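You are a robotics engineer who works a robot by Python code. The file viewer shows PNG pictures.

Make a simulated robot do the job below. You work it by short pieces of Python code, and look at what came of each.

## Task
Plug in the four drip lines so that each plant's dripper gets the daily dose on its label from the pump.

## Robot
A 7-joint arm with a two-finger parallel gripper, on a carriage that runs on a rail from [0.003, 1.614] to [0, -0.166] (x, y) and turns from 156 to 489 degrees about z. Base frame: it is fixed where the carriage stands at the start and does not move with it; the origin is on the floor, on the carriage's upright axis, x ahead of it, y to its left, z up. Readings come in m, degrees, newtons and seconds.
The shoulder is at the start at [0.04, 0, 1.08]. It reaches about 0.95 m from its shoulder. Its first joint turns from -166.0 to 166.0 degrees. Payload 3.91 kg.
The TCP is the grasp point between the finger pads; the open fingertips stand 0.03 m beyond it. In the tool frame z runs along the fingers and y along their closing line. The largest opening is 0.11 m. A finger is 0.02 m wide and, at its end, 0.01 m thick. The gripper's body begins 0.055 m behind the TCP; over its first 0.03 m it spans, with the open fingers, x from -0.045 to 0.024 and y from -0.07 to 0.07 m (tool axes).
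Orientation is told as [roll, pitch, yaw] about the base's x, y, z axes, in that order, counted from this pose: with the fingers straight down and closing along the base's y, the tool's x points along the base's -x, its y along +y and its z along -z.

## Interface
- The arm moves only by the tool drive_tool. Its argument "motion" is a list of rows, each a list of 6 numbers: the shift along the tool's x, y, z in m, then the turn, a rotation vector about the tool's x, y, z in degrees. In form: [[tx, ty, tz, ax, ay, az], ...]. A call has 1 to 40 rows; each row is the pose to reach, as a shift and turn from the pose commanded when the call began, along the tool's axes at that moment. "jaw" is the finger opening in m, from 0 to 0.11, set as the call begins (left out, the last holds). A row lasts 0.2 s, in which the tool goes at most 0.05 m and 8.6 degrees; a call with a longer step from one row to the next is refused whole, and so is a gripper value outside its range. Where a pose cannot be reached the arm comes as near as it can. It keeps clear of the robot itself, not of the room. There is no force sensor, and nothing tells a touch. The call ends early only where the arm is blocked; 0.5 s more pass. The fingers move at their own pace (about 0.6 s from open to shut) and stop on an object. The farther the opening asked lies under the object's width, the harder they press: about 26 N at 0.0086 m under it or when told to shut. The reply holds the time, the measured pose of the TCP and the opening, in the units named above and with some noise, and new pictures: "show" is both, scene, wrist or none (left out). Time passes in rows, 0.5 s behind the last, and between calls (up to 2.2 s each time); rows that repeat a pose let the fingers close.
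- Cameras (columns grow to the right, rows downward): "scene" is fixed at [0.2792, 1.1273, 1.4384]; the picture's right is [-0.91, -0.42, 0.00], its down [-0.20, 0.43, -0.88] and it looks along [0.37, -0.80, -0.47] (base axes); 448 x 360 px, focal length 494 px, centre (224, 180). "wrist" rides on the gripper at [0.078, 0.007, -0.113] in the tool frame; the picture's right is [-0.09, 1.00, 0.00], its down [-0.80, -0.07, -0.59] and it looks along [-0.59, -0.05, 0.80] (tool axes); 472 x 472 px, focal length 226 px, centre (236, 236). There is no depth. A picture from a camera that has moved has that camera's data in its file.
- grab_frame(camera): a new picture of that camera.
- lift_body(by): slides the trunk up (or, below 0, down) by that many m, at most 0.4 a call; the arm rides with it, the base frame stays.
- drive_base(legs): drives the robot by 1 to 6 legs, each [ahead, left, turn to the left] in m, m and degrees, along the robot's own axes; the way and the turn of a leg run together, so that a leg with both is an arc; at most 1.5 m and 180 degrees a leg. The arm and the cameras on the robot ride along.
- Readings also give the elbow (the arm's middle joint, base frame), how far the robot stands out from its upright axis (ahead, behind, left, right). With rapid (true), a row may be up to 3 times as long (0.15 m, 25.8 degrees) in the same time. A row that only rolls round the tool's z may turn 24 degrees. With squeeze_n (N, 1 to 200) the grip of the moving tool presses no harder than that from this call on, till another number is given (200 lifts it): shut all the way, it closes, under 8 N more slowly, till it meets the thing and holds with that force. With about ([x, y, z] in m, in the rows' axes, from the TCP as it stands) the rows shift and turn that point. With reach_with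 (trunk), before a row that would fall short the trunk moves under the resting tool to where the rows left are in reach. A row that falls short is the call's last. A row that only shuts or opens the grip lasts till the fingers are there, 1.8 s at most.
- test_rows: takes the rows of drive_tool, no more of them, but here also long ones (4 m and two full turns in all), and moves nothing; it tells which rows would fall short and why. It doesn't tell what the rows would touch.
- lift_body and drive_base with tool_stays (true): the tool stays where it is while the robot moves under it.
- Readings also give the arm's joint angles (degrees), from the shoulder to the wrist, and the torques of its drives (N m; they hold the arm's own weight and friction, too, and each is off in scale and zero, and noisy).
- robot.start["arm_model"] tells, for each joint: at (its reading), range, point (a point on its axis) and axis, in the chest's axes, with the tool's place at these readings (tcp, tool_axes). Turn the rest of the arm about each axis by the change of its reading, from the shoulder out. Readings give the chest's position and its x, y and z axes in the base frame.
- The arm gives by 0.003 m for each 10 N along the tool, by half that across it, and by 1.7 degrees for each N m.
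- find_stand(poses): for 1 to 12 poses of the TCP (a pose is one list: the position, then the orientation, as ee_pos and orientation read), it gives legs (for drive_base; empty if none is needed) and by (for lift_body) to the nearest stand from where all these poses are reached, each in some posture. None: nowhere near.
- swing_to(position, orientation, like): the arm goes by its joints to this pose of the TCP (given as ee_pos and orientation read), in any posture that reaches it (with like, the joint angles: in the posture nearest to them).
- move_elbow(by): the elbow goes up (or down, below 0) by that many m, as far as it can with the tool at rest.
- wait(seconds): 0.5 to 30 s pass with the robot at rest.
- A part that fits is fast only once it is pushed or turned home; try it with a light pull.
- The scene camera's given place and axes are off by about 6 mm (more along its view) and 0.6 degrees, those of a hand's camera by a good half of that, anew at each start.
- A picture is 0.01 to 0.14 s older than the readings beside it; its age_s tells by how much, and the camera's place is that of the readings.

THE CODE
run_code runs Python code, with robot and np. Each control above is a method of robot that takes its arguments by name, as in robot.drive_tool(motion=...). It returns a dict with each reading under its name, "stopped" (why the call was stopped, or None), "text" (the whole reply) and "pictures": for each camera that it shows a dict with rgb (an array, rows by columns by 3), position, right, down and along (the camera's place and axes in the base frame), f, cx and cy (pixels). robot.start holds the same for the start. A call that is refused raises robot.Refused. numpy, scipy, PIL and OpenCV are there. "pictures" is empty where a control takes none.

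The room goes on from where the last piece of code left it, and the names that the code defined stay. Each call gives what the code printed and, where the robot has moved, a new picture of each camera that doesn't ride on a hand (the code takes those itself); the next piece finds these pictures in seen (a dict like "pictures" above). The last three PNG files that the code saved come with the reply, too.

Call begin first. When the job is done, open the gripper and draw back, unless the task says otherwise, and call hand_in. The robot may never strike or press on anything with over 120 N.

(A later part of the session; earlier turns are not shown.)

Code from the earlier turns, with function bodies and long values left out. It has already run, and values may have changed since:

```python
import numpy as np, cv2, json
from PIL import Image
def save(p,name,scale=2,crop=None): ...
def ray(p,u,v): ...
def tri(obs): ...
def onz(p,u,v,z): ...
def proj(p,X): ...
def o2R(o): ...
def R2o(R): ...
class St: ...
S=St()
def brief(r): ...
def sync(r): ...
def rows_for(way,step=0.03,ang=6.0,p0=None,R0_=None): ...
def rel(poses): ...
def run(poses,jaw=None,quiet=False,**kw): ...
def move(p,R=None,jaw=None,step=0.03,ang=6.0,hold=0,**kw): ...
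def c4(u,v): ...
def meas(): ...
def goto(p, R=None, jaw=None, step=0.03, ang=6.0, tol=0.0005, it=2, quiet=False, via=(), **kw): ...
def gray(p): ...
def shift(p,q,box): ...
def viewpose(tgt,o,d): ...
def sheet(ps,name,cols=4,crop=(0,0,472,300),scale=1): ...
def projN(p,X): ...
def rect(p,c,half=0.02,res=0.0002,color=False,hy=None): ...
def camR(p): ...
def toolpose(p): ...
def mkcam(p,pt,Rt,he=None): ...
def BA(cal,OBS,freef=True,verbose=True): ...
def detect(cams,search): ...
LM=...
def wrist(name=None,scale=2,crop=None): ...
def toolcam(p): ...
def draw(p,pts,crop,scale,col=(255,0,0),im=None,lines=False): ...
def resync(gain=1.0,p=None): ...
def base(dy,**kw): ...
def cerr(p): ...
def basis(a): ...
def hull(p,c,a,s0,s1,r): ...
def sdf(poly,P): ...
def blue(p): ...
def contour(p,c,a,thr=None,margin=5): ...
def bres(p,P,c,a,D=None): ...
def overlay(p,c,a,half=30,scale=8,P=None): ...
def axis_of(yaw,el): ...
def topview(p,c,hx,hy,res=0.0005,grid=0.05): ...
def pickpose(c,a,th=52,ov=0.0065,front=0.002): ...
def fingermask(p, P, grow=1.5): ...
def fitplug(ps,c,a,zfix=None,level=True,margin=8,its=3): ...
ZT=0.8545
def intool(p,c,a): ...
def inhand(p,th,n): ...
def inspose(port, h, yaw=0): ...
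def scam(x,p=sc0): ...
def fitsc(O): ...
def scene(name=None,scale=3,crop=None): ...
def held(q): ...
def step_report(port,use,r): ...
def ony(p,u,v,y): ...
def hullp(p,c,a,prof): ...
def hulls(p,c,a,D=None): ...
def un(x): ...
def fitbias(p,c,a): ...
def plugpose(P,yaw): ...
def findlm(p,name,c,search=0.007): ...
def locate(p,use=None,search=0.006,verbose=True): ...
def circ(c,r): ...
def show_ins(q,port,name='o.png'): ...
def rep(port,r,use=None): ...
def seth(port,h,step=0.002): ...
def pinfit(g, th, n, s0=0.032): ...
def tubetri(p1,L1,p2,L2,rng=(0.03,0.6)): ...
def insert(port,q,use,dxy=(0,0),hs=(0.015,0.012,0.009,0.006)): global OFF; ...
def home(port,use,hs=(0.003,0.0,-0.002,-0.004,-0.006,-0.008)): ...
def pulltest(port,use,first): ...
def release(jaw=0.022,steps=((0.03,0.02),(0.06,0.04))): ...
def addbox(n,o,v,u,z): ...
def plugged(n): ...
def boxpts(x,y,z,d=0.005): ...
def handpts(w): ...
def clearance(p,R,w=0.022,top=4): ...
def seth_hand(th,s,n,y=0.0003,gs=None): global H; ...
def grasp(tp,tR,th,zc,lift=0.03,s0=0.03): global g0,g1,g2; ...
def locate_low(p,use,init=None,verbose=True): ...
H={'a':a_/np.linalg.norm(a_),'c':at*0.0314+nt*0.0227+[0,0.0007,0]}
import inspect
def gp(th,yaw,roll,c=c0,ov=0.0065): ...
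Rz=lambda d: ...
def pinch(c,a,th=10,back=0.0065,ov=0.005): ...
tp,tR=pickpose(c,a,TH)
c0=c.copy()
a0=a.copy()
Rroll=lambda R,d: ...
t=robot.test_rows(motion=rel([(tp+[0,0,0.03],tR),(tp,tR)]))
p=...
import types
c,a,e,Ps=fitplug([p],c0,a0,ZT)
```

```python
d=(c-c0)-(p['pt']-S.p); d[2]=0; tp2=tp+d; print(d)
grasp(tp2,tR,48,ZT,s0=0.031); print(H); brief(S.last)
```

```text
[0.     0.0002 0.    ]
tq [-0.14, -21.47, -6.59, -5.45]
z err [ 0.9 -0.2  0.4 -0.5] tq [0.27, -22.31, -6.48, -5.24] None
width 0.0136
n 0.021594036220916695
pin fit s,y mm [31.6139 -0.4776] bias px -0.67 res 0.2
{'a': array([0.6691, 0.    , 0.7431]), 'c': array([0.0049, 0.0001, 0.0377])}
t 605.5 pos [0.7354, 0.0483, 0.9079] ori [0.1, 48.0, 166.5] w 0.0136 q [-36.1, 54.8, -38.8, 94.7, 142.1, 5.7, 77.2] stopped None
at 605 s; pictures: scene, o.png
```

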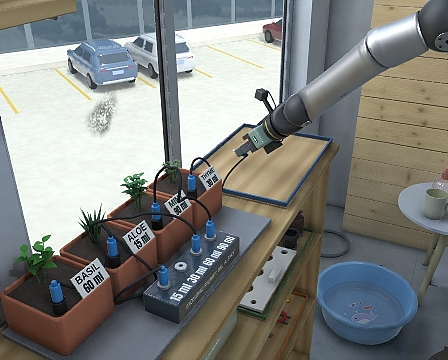

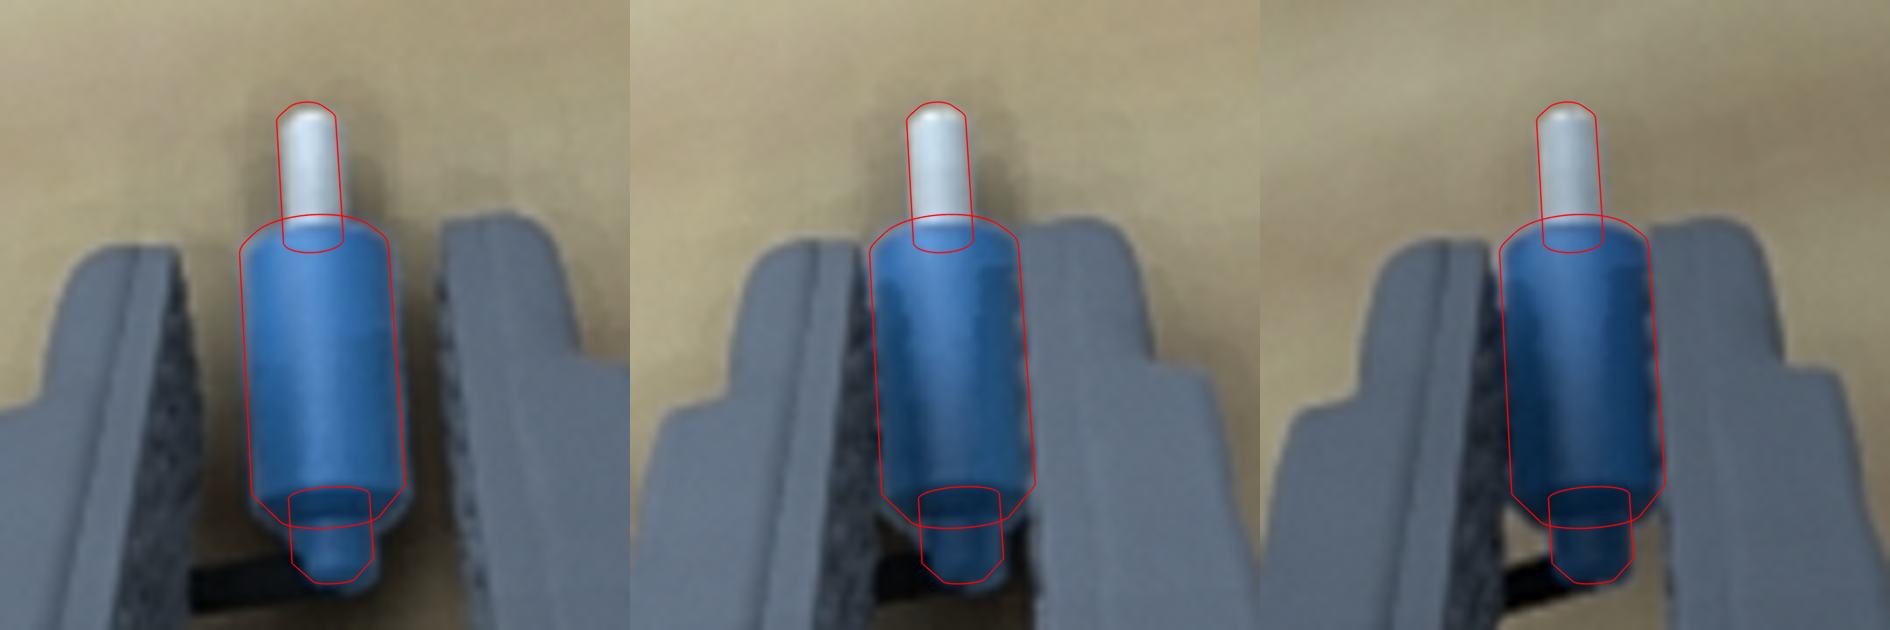

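```python
seth_hand(48,0.0309,0.0216,0.0002)
Ra=Rz(-8)@tR
r=move([0.69,0.14,0.98],Ra,step=0.012,ang=2)
_,Rb=pickpose(c,Rz(-10)@np.array([1.,0,0]),42)
r=move([0.65,0.18,1.10],Rb,step=0.015,ang=2); sa=scene()
Q=[sa]
if S.last['joint angles'][5]>10 and not r['stopped']:
    for k in (-60,-120,-180):
        r=move([0.65,0.18,1.10],Rroll(Rb,k),ang=8); Q.append(scene())
sheet(Q,'g.png',2,(130,30,370,240),3.5)
```

```text
t 608.1 pos [0.6919, 0.1411, 0.9796] ori [0.0, 47.7, 158.7] w 0.0135 q [-47.2, 45.3, -36.7, 95.3, 141.1, -15.2, 85.1] stopped None
   err mm [ 1.9  1.1 -0.4] deg [0.11 0.28 0.25]
t 610.3 pos [0.6509, 0.18, 1.0997] ori [0.2, 42.0, 170.2] w 0.0135 q [-36.1, 26.0, -16.4, 95.3, 145.7, -28.2, 60.7] stopped None
   err mm [ 0.9  0.  -0.3] deg [-0.15  0.03  0.07]
at 610 s; pictures: scene, o.png, g.png
```

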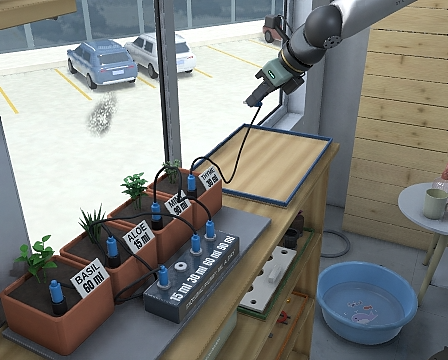

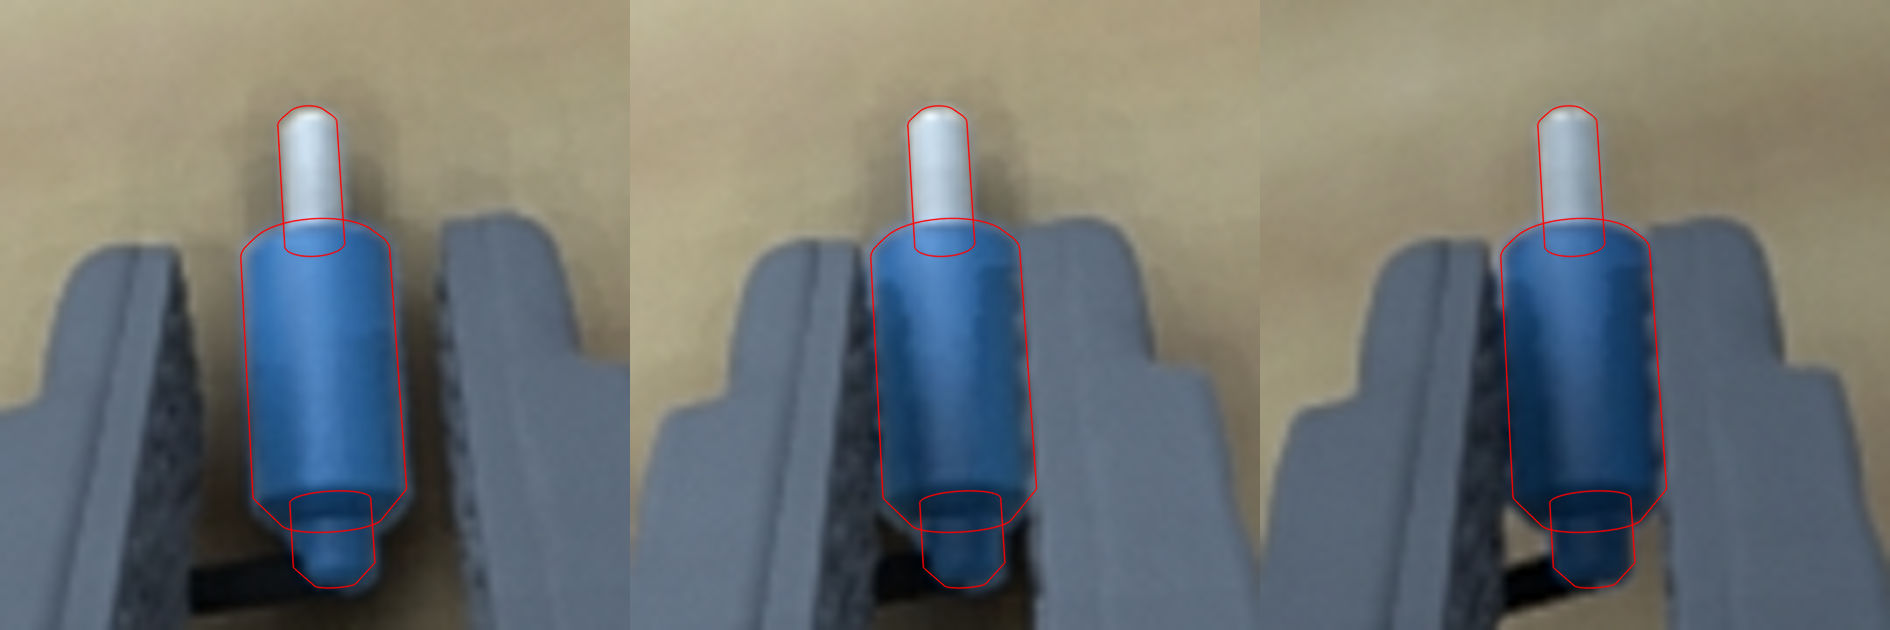

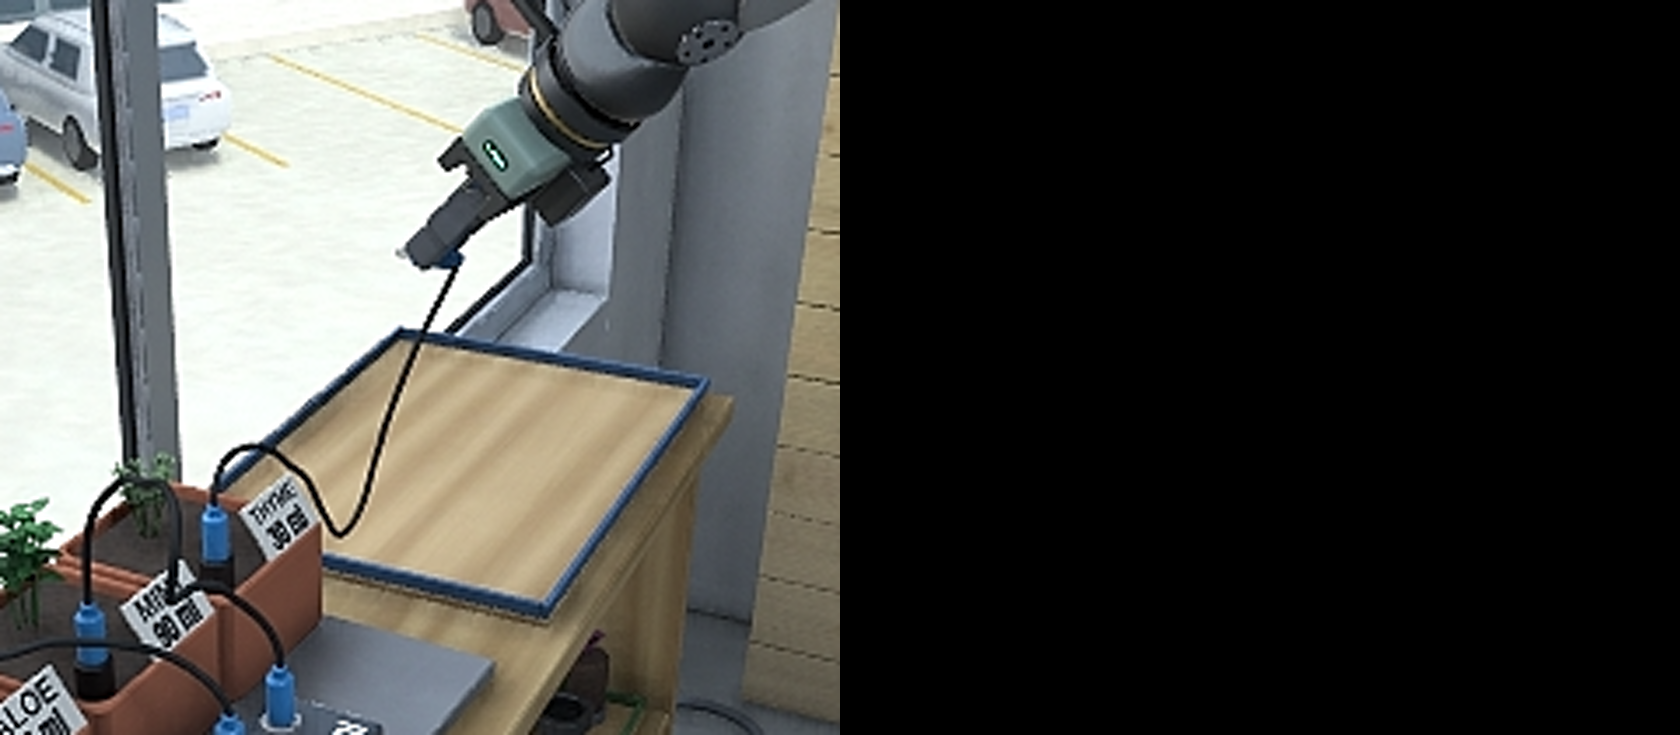

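```python
P1=np.array([0.65,0.18,1.10])
ph,Rh=inspose('p30',0.0,0); print(ph,R2o(Rh))
way=[(P1,Rroll(Rb,k)) for k in (-60,-120,-180)]
yb=S.last['chest position'][1]
for dy in (-0.1,0.0,0.1,0.2):
    t=robot.test_rows(motion=rel(way+[(np.array([0.56,yb+dy,1.10]),Rh),(np.array([ph[0],yb+dy,ph[2]+0.05]),Rh),(np.array([ph[0],yb+dy,ph[2]-0.01]),Rh)])); print(dy,t['text'][:300])
Q=[]
for pq in way:
    r=move(*pq,ang=8); Q.append(scene())
    if r['stopped']: break
sheet(Q,'g.png',3,(150,30,350,240),3)
```

```text
[0.6292 0.5367 0.9294] [  0. -42.   0.]
-0.1 would fall short: row 4, 5, 6 (row 4: joint 5, 7 at its end (1 is at the shoulder); short by 0.006 m and 9.0 degrees; another posture of the arm reaches the last pose; with reach_with the robot looks for a place from which the rows are in reach)
0.0 would fall short: row 4, 5, 6 (row 4: joint 5, 7 at its end (1 is at the shoulder); short by 0.013 m and 24.0 degrees; another posture of the arm reaches the last pose; with reach_with the robot looks for a place from which the rows are in reach)
0.1 would fall short: row 4, 5, 6 (row 4: joint 5, 7 at its end (1 is at the shoulder); short by 0.013 m and 36.0 degrees; another posture of the arm reaches the last pose; with reach_with the robot looks for a place from which the rows are in reach)
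0.2 would fall short: row 4, 5, 6 (row 4: joint 5, 7 at its end (1 is at the shoulder); short by 0.012 m and 46.0 degrees; another posture of the arm reaches the last pose; with reach_with the robot looks for a place from which the rows are in reach)
t 612.4 pos [0.6512, 0.1812, 1.1007] ori [37.9, 19.3, -123.3] w 0.0135 q [-25.6, 25.4, -2.1, 95.1, 134.7, -31.8, 8.8] stopped None
   err mm [1.2 1.2 0.7] deg [-0.18  0.17 -0.06]
t 614.4 pos [0.6522, 0.1796, 1.0999] ori [37.9, -19.5, -76.8] w 0.0135 q [-17.3, 25.3, 8.5, 95.3, 128.0, -34.2, -47.0] stopped None
   err mm [ 2.2 -0.4 -0.1] deg [ 0.03  0.05 -0.04]
t 616.4 pos [0.6502, 0.1793, 1.1003] ori [0.4, -42.0, -10.3] w 0.0136 q [-10.5, 25.9, 17.4, 95.6, 122.7, -36.4, -103.6] stopped None
   err mm [ 0.2 -0.7  0.3] deg [ 0.29 -0.05 -0.03]
at 616 s; pictures: scene, g.png
```

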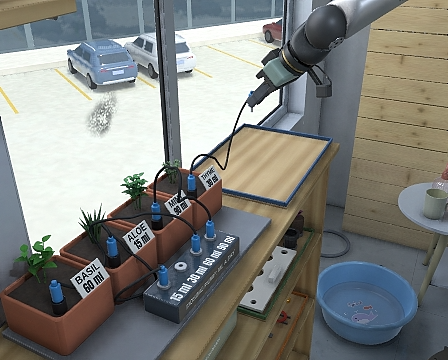

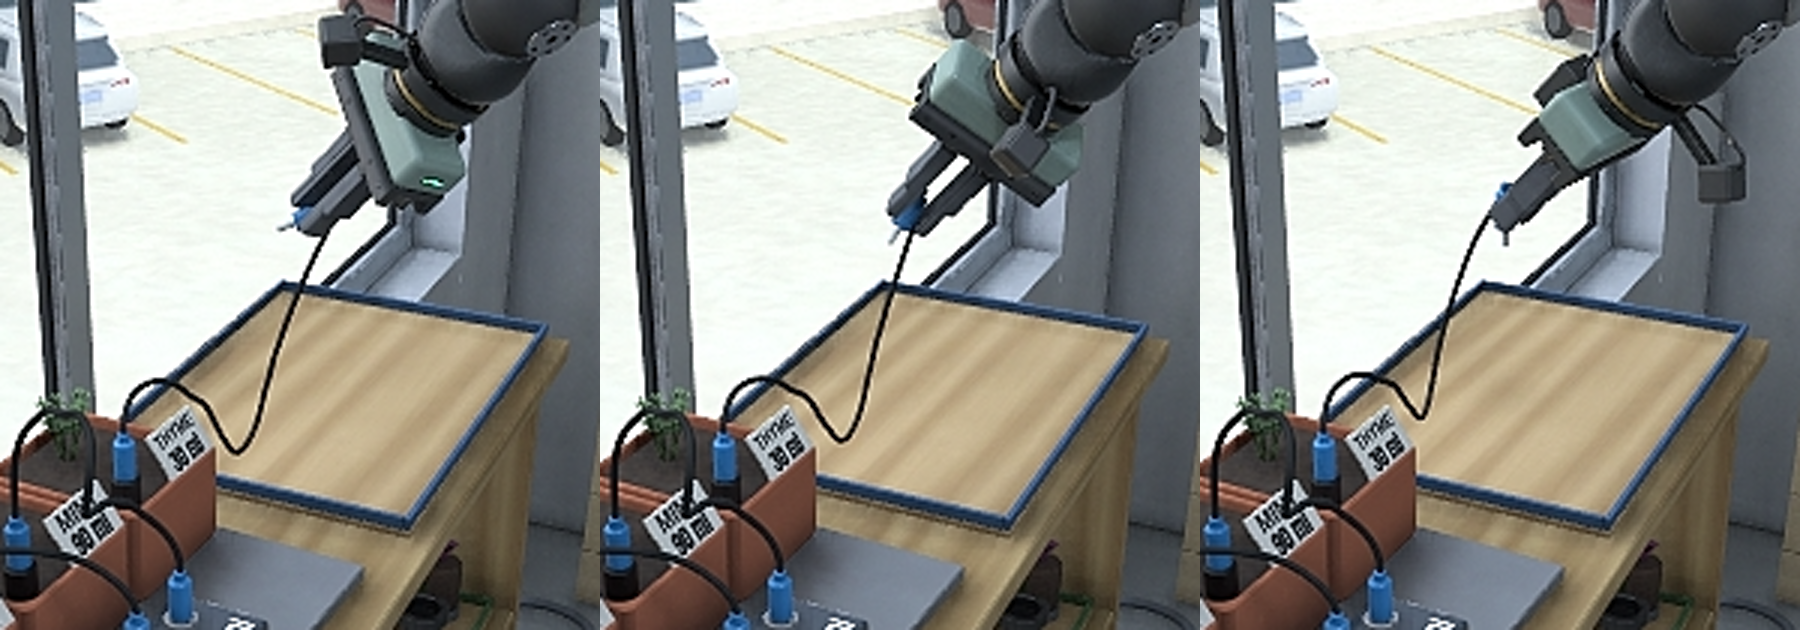

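```python
for dy in (-0.1,0.0,0.1,0.2,0.3):
    w_=rows_for([(np.array([0.55,yb+dy,1.13]),Rh),(np.array([0.58,yb+dy,1.0]),Rh),(np.array([ph[0],yb+dy,ph[2]+0.045]),Rh),(np.array([ph[0],yb+dy,ph[2]-0.01]),Rh)],step=0.03)
    t=robot.test_rows(motion=rel(w_)); print(dy,len(w_),t['text'][:300])
print(S.last['elbow'])
print(clearance(ph,Rh,0.0137,6)); print(clearance(ph,Rh,0.022,6))
```

```text
-0.1 20 every row is in reach
0.0 17 every row is in reach
0.1 14 every row is in reach
0.2 13 every row is in reach
0.3 14 every row is in reach
[0.2314, 0.0322, 1.3996]
[(7.4, 'finger', 'pump'), (21.2, 'finger', 'p60 plug'), (22.5, 'finger', 'p15 plug'), (49.4, 'finger', 'mat'), (57.4, 'finger', 'aloe pot'), (58.5, 'finger', 'mint pot')]
[(7.4, 'finger', 'pump'), (17.0, 'finger', 'p60 plug'), (18.5, 'finger', 'p15 plug'), (49.4, 'finger', 'mat'), (57.2, 'finger', 'aloe pot'), (57.7, 'finger', 'mint pot')]
at 616 s; pictures: scene
```

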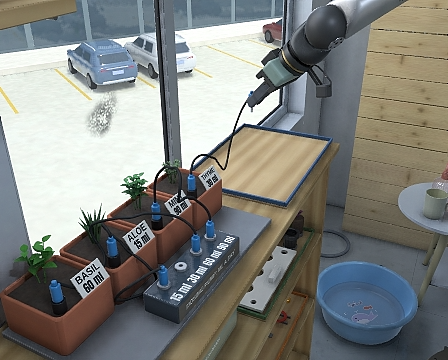

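```python
Q=[]
r=move([0.59,0.25,1.18],Rh,step=0.015); Q.append(scene())
r=base(0.12); Q.append(scene())
r=base(0.10); Q.append(scene())
sheet(Q,'g.png',3,(110,40,310,290),3)
```

```text
t 618.8 pos [0.5915, 0.2506, 1.1779] ori [-0.1, -41.9, 0.0] w 0.0135 q [-10.5, 18.2, 26.6, 94.6, 131.3, -42.3, -115.7] stopped None
   err mm [ 1.5  0.6 -2.1] deg [-0.07  0.1  -0.07]
t 620.5 pos [0.5916, 0.3701, 1.1786] ori [0.0, -41.9, -0.1] w 0.0135 q [-10.5, 18.2, 26.6, 94.7, 131.3, -42.2, -115.7] stopped None
[-0.0007, 0.1008, 1.8] [-0.0005, 0.0992, 1.0747]
t 621.9 pos [0.591, 0.4713, 1.18] ori [0.0, -41.9, 0.0] w 0.0135 q [-10.5, 18.2, 26.6, 94.7, 131.3, -42.2, -115.7] stopped None
[-0.0019, 0.2032, 1.3] [0.0009, 0.2013, 1.076]
at 622 s; pictures: scene, g.png
```

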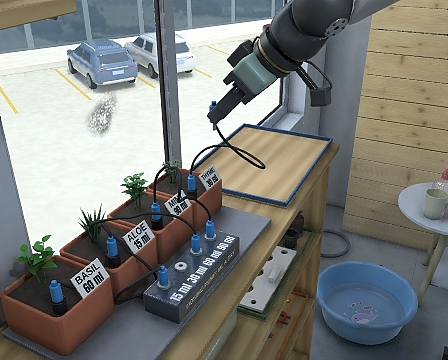

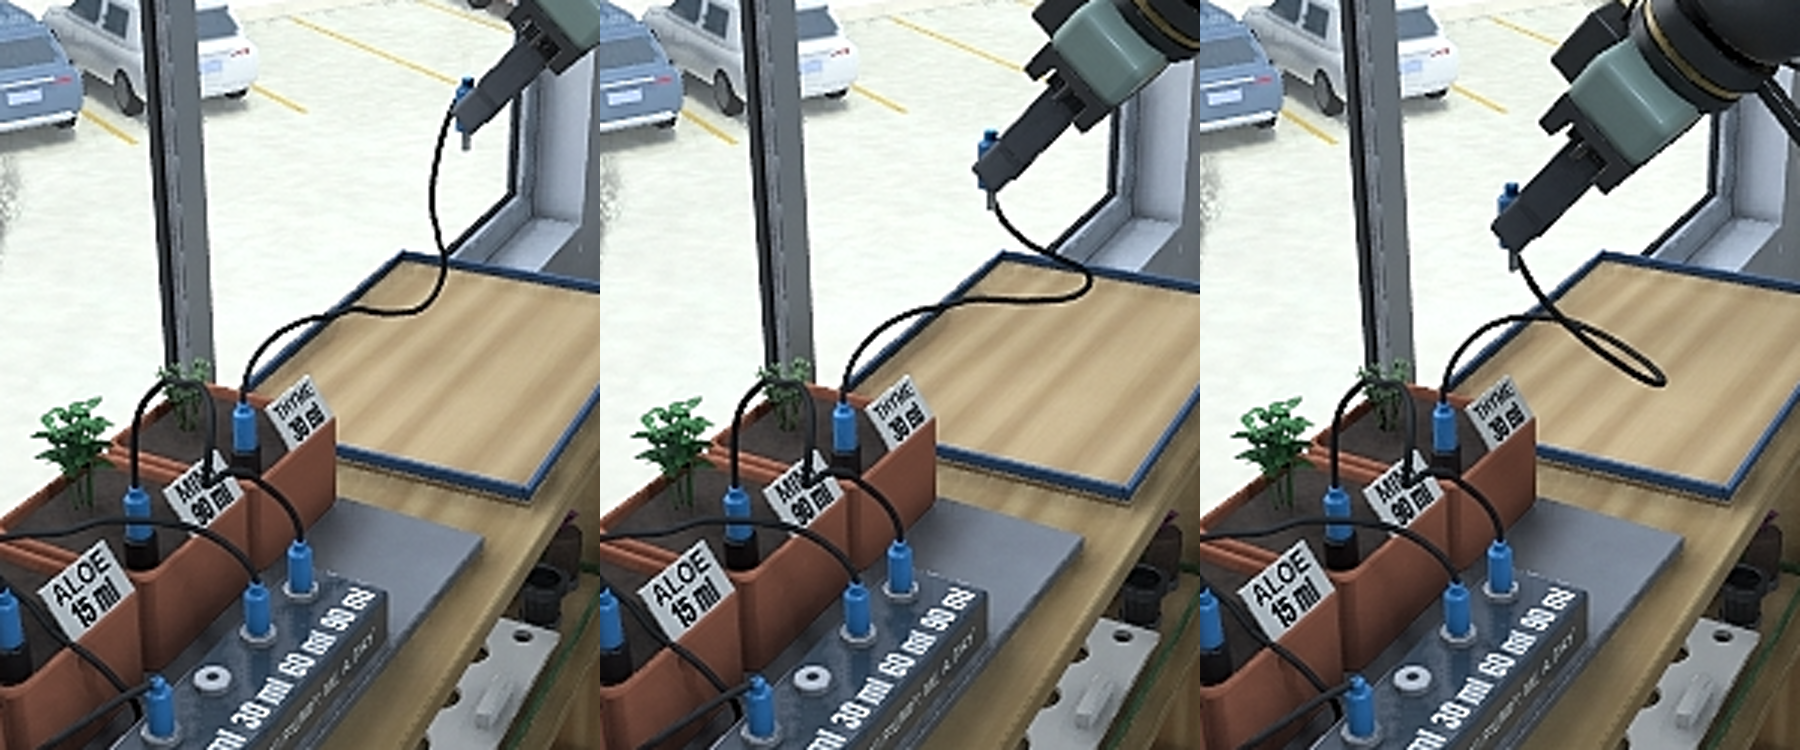

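```python
Q=[]
r=move([0.56,0.41,1.14],Rh,step=0.015,quiet=True)
r=base(0.135); Q.append(scene())
r=move([0.565,0.54,1.06],Rh,step=0.012); Q.append(scene())
r=move([0.585,0.538,1.0],Rh,step=0.012,hold=1); Q.append(scene())
sheet(Q,'g.png',3,(110,100,310,330),3)
w=wrist('w.png')
```

```text
t 625.0 pos [0.5605, 0.5424, 1.1402] ori [0.0, -41.8, -0.2] w 0.0135 q [-5.5, 11.3, 24.4, 110.2, 129.0, -31.1, -112.5] stopped None
[0.0051, 0.3316, 1.5] [0.0004, 0.3337, 1.0742]
t 626.8 pos [0.5644, 0.5401, 1.0587] ori [-0.1, -41.8, -0.1] w 0.0135 q [-11.1, 17.7, 18.1, 115.6, 108.2, -24.9, -90.5] stopped None
   err mm [-0.6  0.1 -1.3] deg [-0.07  0.2  -0.17]
t 628.4 pos [0.5846, 0.5377, 0.9993] ori [0.0, -41.8, -0.2] w 0.0135 q [-14.2, 25.5, 13.2, 115.1, 90.4, -22.4, -73.0] stopped None
   err mm [-0.4 -0.3 -0.7] deg [ 0.   0.2 -0.2]
at 629 s; pictures: scene, g.png, w.png
```

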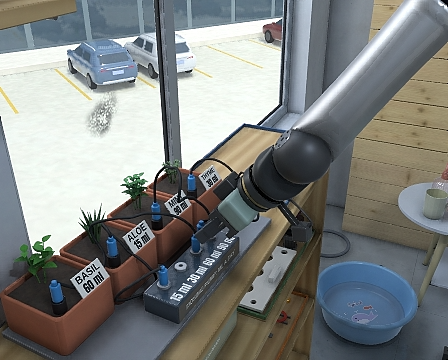

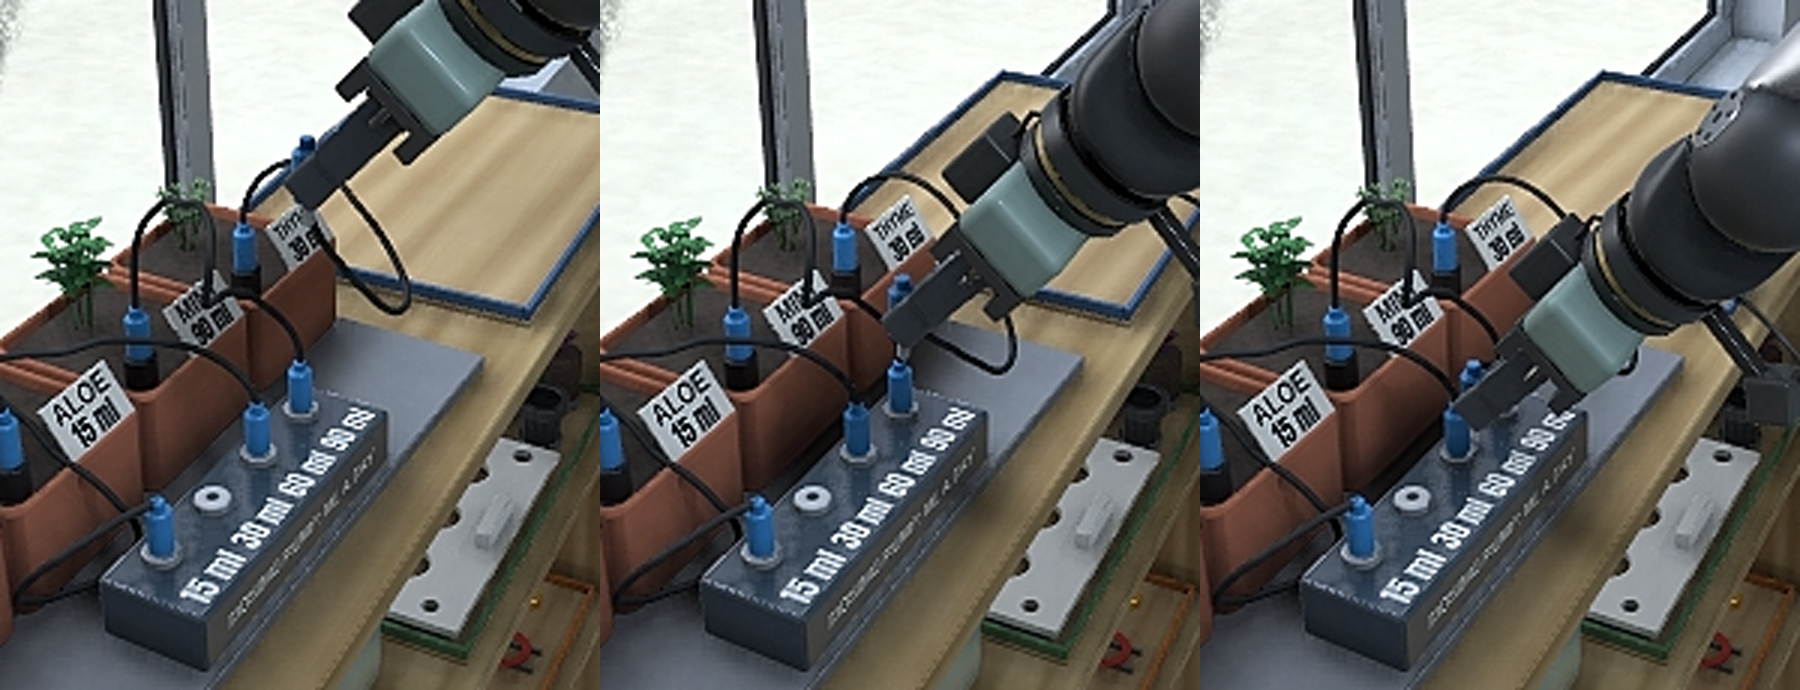

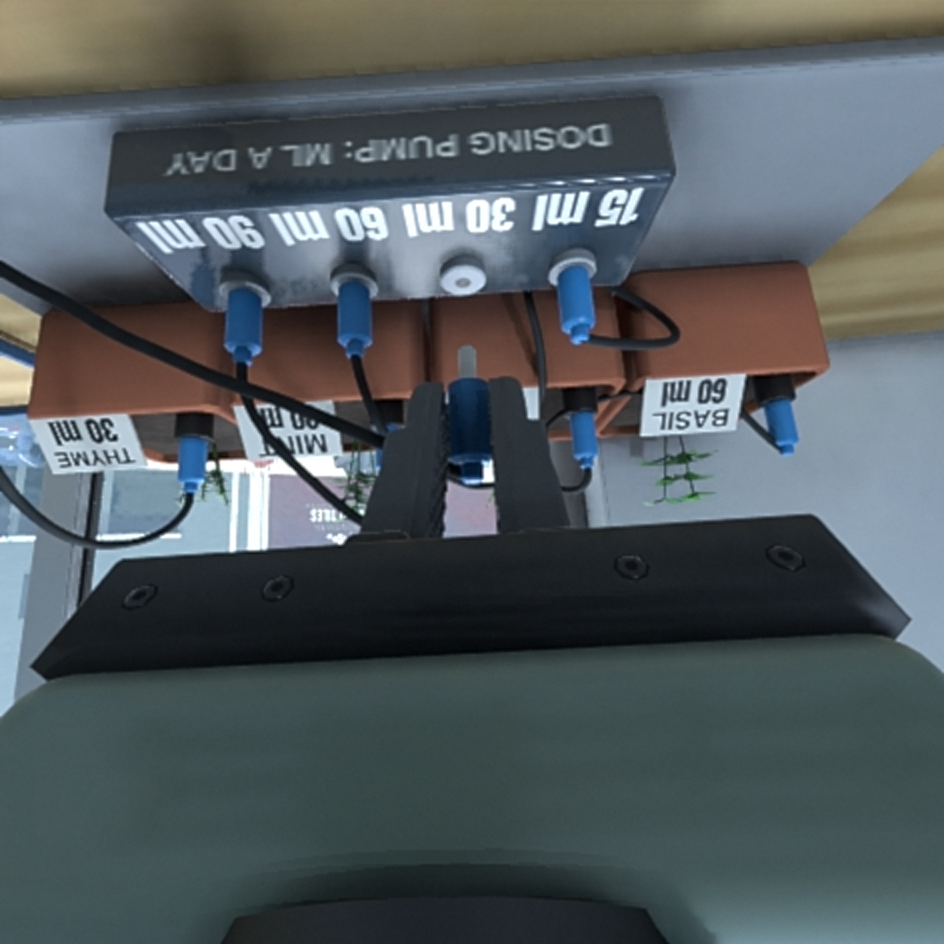

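```python
r=move(*inspose('p30',0.045,0),step=0.006,hold=2)
w=wrist('w.png'); q=locate(w); show_ins(q,'p30'); print(q['pt']-S.p)
```

```text
t 631.9 pos [0.6295, 0.5371, 0.9745] ori [0.0, -41.8, -0.1] w 0.0135 q [-13.3, 32.5, 12.0, 107.9, 89.2, -21.2, -74.3] stopped None
   err mm [0.3 0.4 0.1] deg [ 0.   0.2 -0.1]
loc [('p30', 0.96, [-0.01, -0.0])] shift [-0.2 -1.  -0.2] [-0.01  0.   -0.  ]
front face - port mm [-1.6  0.7 45.6] axis [-0.0006  0.0025 -1.    ]
[-0.0016  0.0007  0.0006]
at 632 s; pictures: scene, w.png, o.png
```

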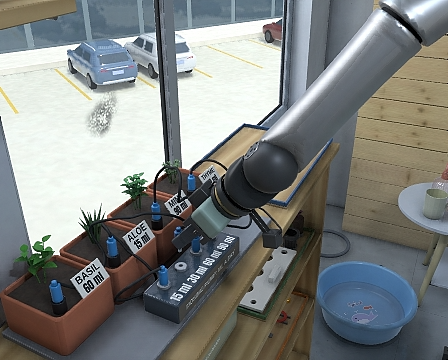

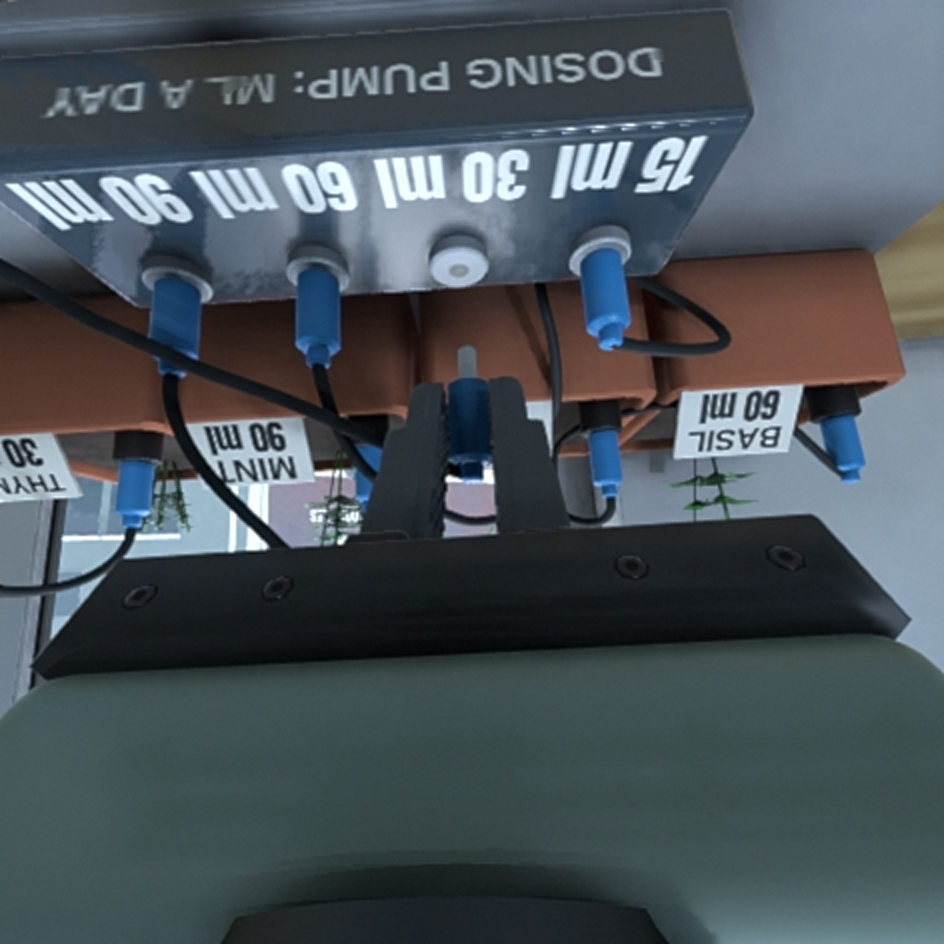

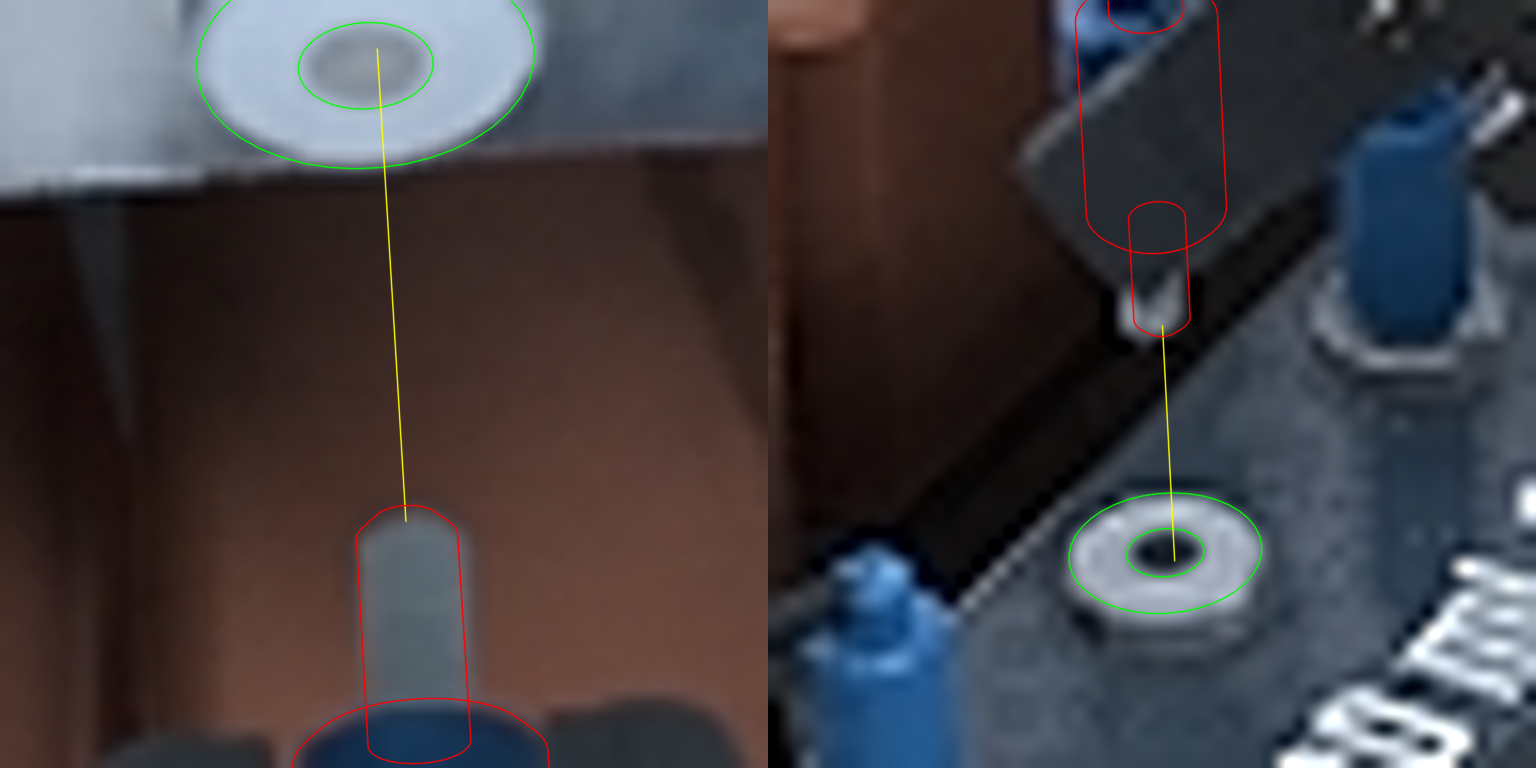

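```python
r=move(S.p+[0.0005,-0.0009,-0.0232],step=0.005,hold=2)
qs=[locate(wrist()) for _ in range(5)]
offs=np.array([held(k)[0]-LM['p30'] for k in qs]); print(np.round(offs*1000,1), np.round(offs.mean(0)*1000,1))
q=qs[int(np.argmin(np.linalg.norm(offs-offs.mean(0),axis=1)))]; show_ins(q,'p30'); w=wrist('w.png')
```

```text
t 633.5 pos [0.6285, 0.5365, 0.9506] ori [-0.1, -41.8, -0.1] w 0.0135 q [-13.9, 34.9, 11.2, 108.4, 81.0, -21.2, -65.9] stopped None
   err mm [-1.2  0.7 -0.6] deg [-0.07  0.2  -0.17]
loc [('p30', 0.92, [-0.01, -0.0])] shift [-0.2 -0.6 -0.3] [-0.  0. -0.]
loc [('p30', 0.92, [-0.01, -0.0])] shift [-0.2 -0.6 -0.3] [-0.  0. -0.]
loc [('p30', 0.92, [-0.01, -0.0])] shift [-0.2 -0.6 -0.3] [-0.  0. -0.]
loc [('p30', 0.91, [-0.01, -0.0])] shift [-0.2 -0.6 -0.3] [-0.  0. -0.]
loc [('p30', 0.91, [-0.01, -0.0])] shift [-0.2 -0.6 -0.3] [-0.  0. -0.]
[[-0.8 -0.7 21.1]
 [-0.8 -0.7 21.1]
 [-0.8 -0.7 21.1]
 [-0.8 -0.7 21.1]
 [-0.8 -0.7 21.1]] [-0.8 -0.7 21.1]
front face - port mm [-0.8 -0.7 21.1] axis [ 0.     -0.0008 -1.    ]
at 634 s; pictures: scene, o.png, w.png
```

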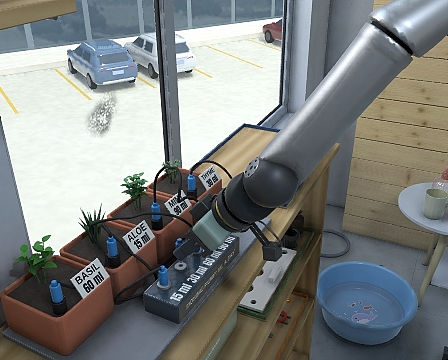

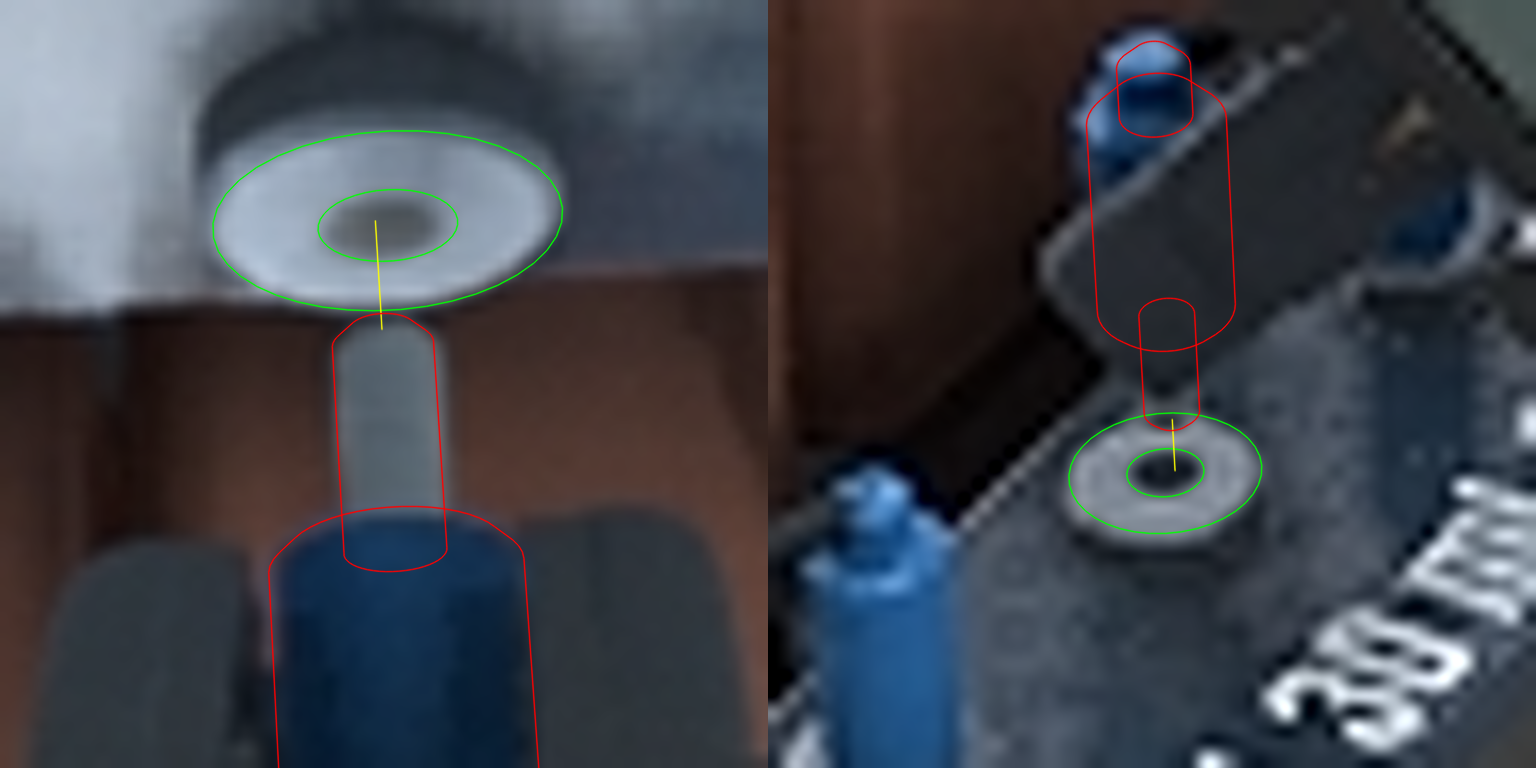

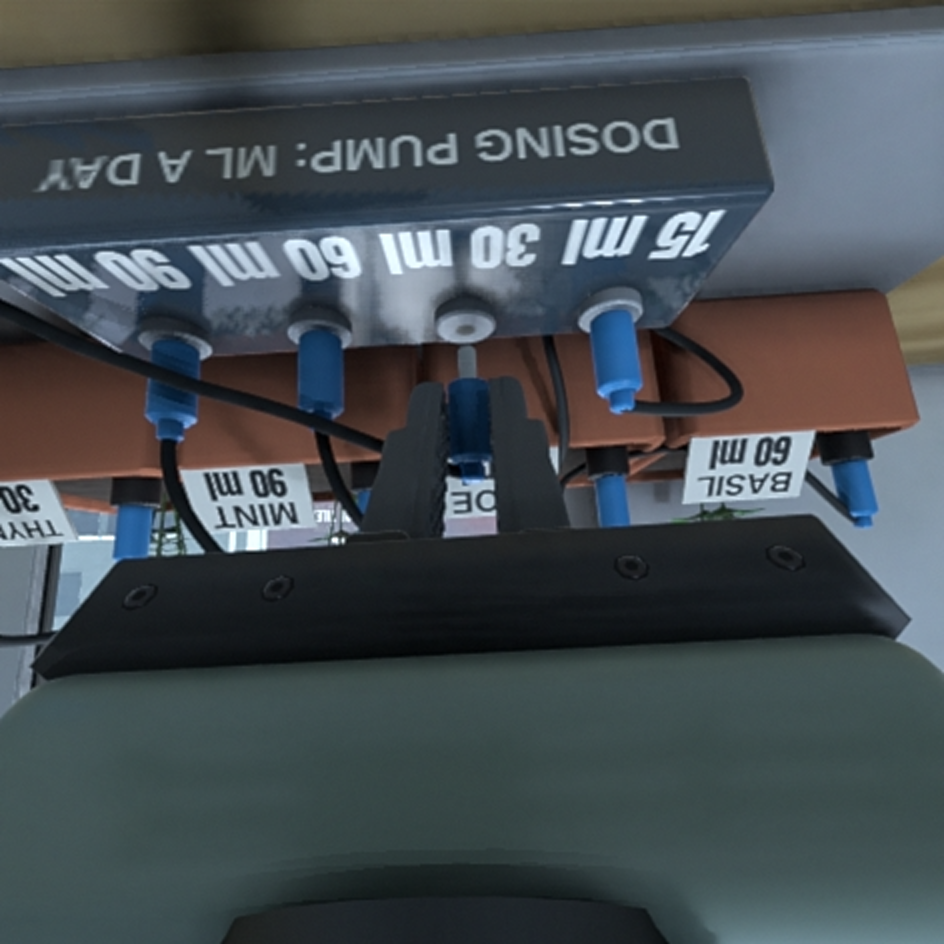

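```python
use=['thyme_none'] if False else ['basil']
Q,ok=insert('p30',q,use,dxy=(-0.0008,-0.0004))
if ok: Q+=home('p30',use)
sheet(Q,'g.png',5,(195,140,275,240),4.7)
```

```text
cmd h 15.0 | face-port [ 0.4 -1.3 13.8] lag -1.2 lm 0 tq [0.25, -19.4, 1.22, -6.29] 0.0135 None
cmd h 12.0 | face-port [ 0.6 -1.1 11.9] lag -0.1 lm 0 tq [0.24, -19.12, 1.32, -6.52] 0.0135 None
cmd h 9.0 | face-port [-0.1 -0.9 10.9] lag 1.9 lm 0 tq [0.32, -18.31, 1.13, -5.79] 0.0135 None
cmd h 6.0 | face-port [-1.2 -0.9  9.4] lag 3.4 lm 0 tq [0.41, -17.53, 1.21, -5.4] 0.0135 None
cmd h 3.0 | face-port [-0.4 -0.3  5.4] lag 2.4 lm 0 tq [0.71, -16.7, 0.96, -4.85] 0.0135 None
cmd h 0.0 | face-port [ 0.8 -1.1  4.4] lag 4.4 lm 0 tq [0.29, -14.24, 1.29, -4.0] 0.0135 None
cmd h -2.0 | face-port [0.4 0.5 2. ] lag 4.0 lm 0 tq [-0.17, -14.1, 1.16, -3.86] 0.0135 None
cmd h -4.0 | face-port [-0.4 -0.4 -1.3] lag 2.7 lm 0 tq [-0.27, -14.57, 1.3, -4.67] 0.0135 None
cmd h -6.0 | face-port [ 0.5 -0.5 -0.4] lag 5.6 lm 0 tq [0.04, -13.28, 1.51, -3.91] 0.0135 None
cmd h -8.0 | face-port [ 0.9 -0.3  0.1] lag 8.1 lm 0 tq [-0.65, -10.84, 1.09, -2.04] 0.0135 None
at 641 s; pictures: scene, g.png
```

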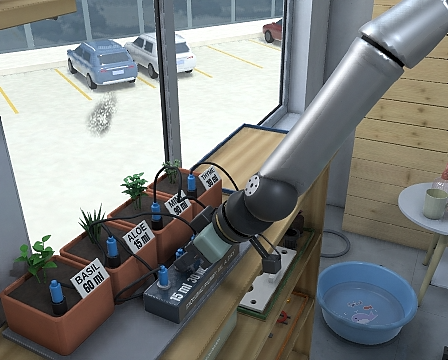

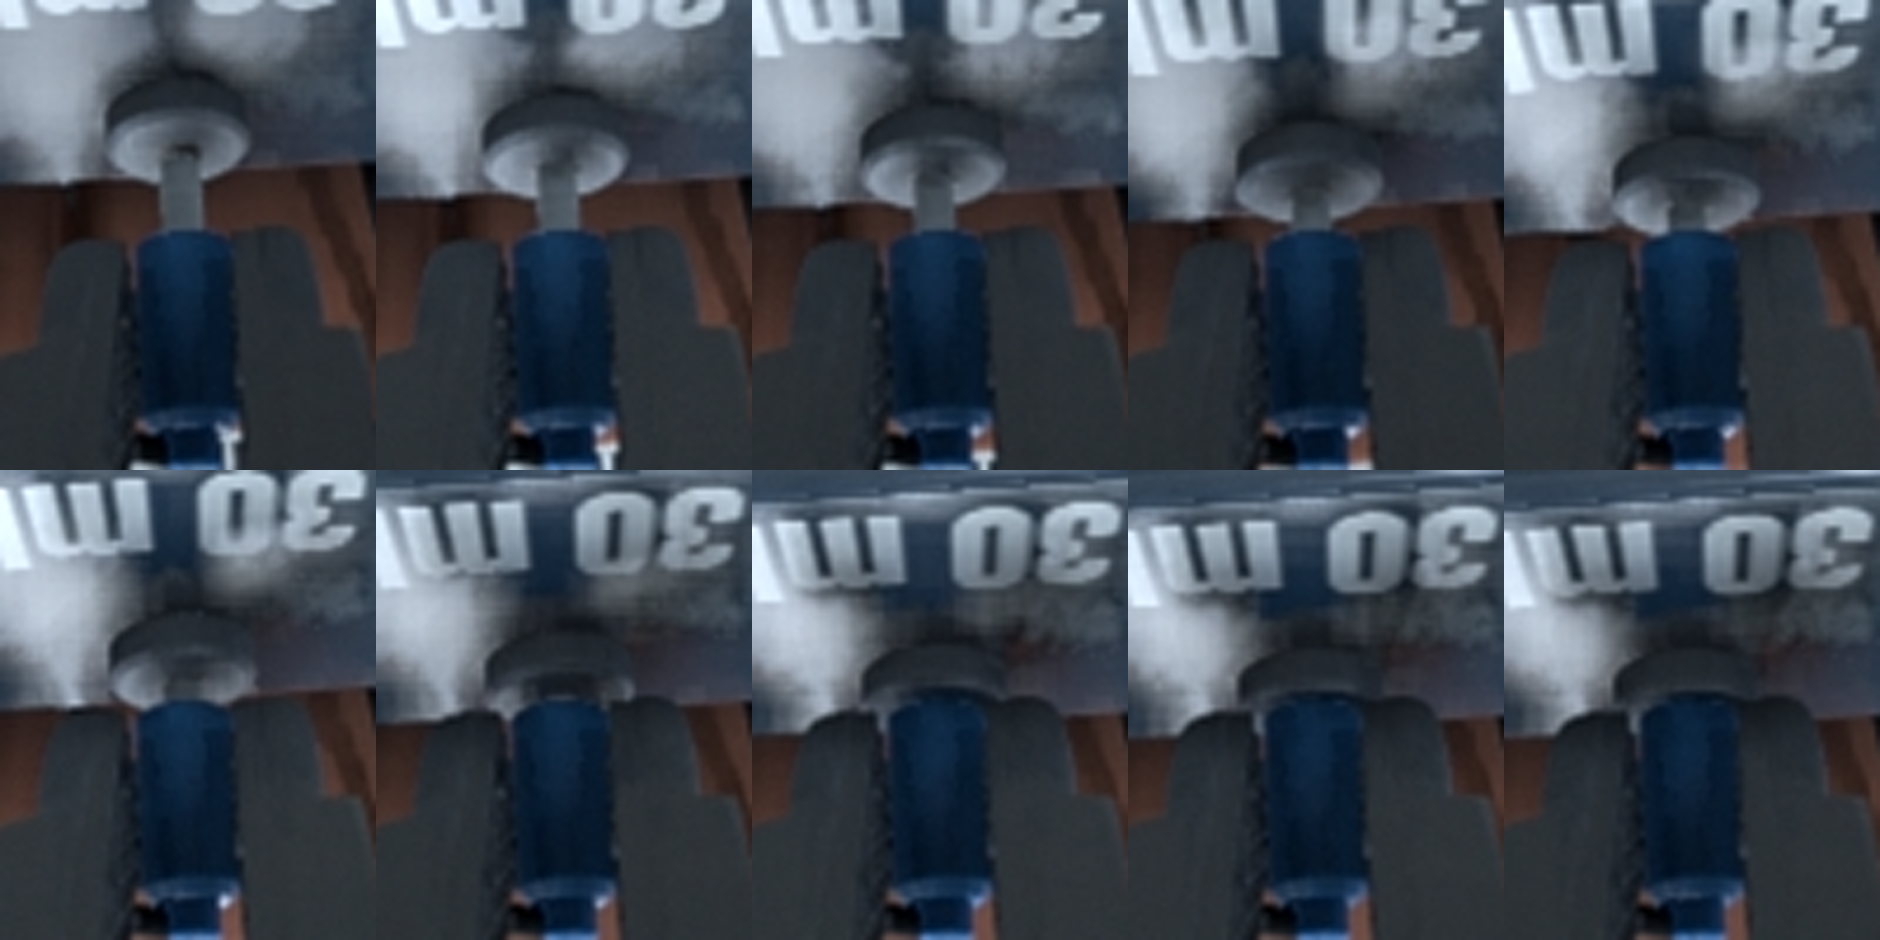

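```python
Q2=pulltest('p30',use,Q[-1]); w=wrist('w.png')
```

```text
cmd h 2.5 | face-port [-0.3  0.8 -0. ] lag -2.5 lm 0 tq [-0.13, -23.72, 0.97, -9.38] 0.0135 None
cmd h -6.0 | face-port [-1.   0.3  0.5] lag 6.5 lm 0 tq [0.15, -14.9, 1.22, -3.73] 0.0135 None
cmd h -0.5 | face-port [ 0.7 -0.2 -1.6] lag -1.1 lm 0 tq [0.02, -19.61, 0.81, -6.87] 0.0135 None
at 645 s; pictures: scene, g.png, w.png
```

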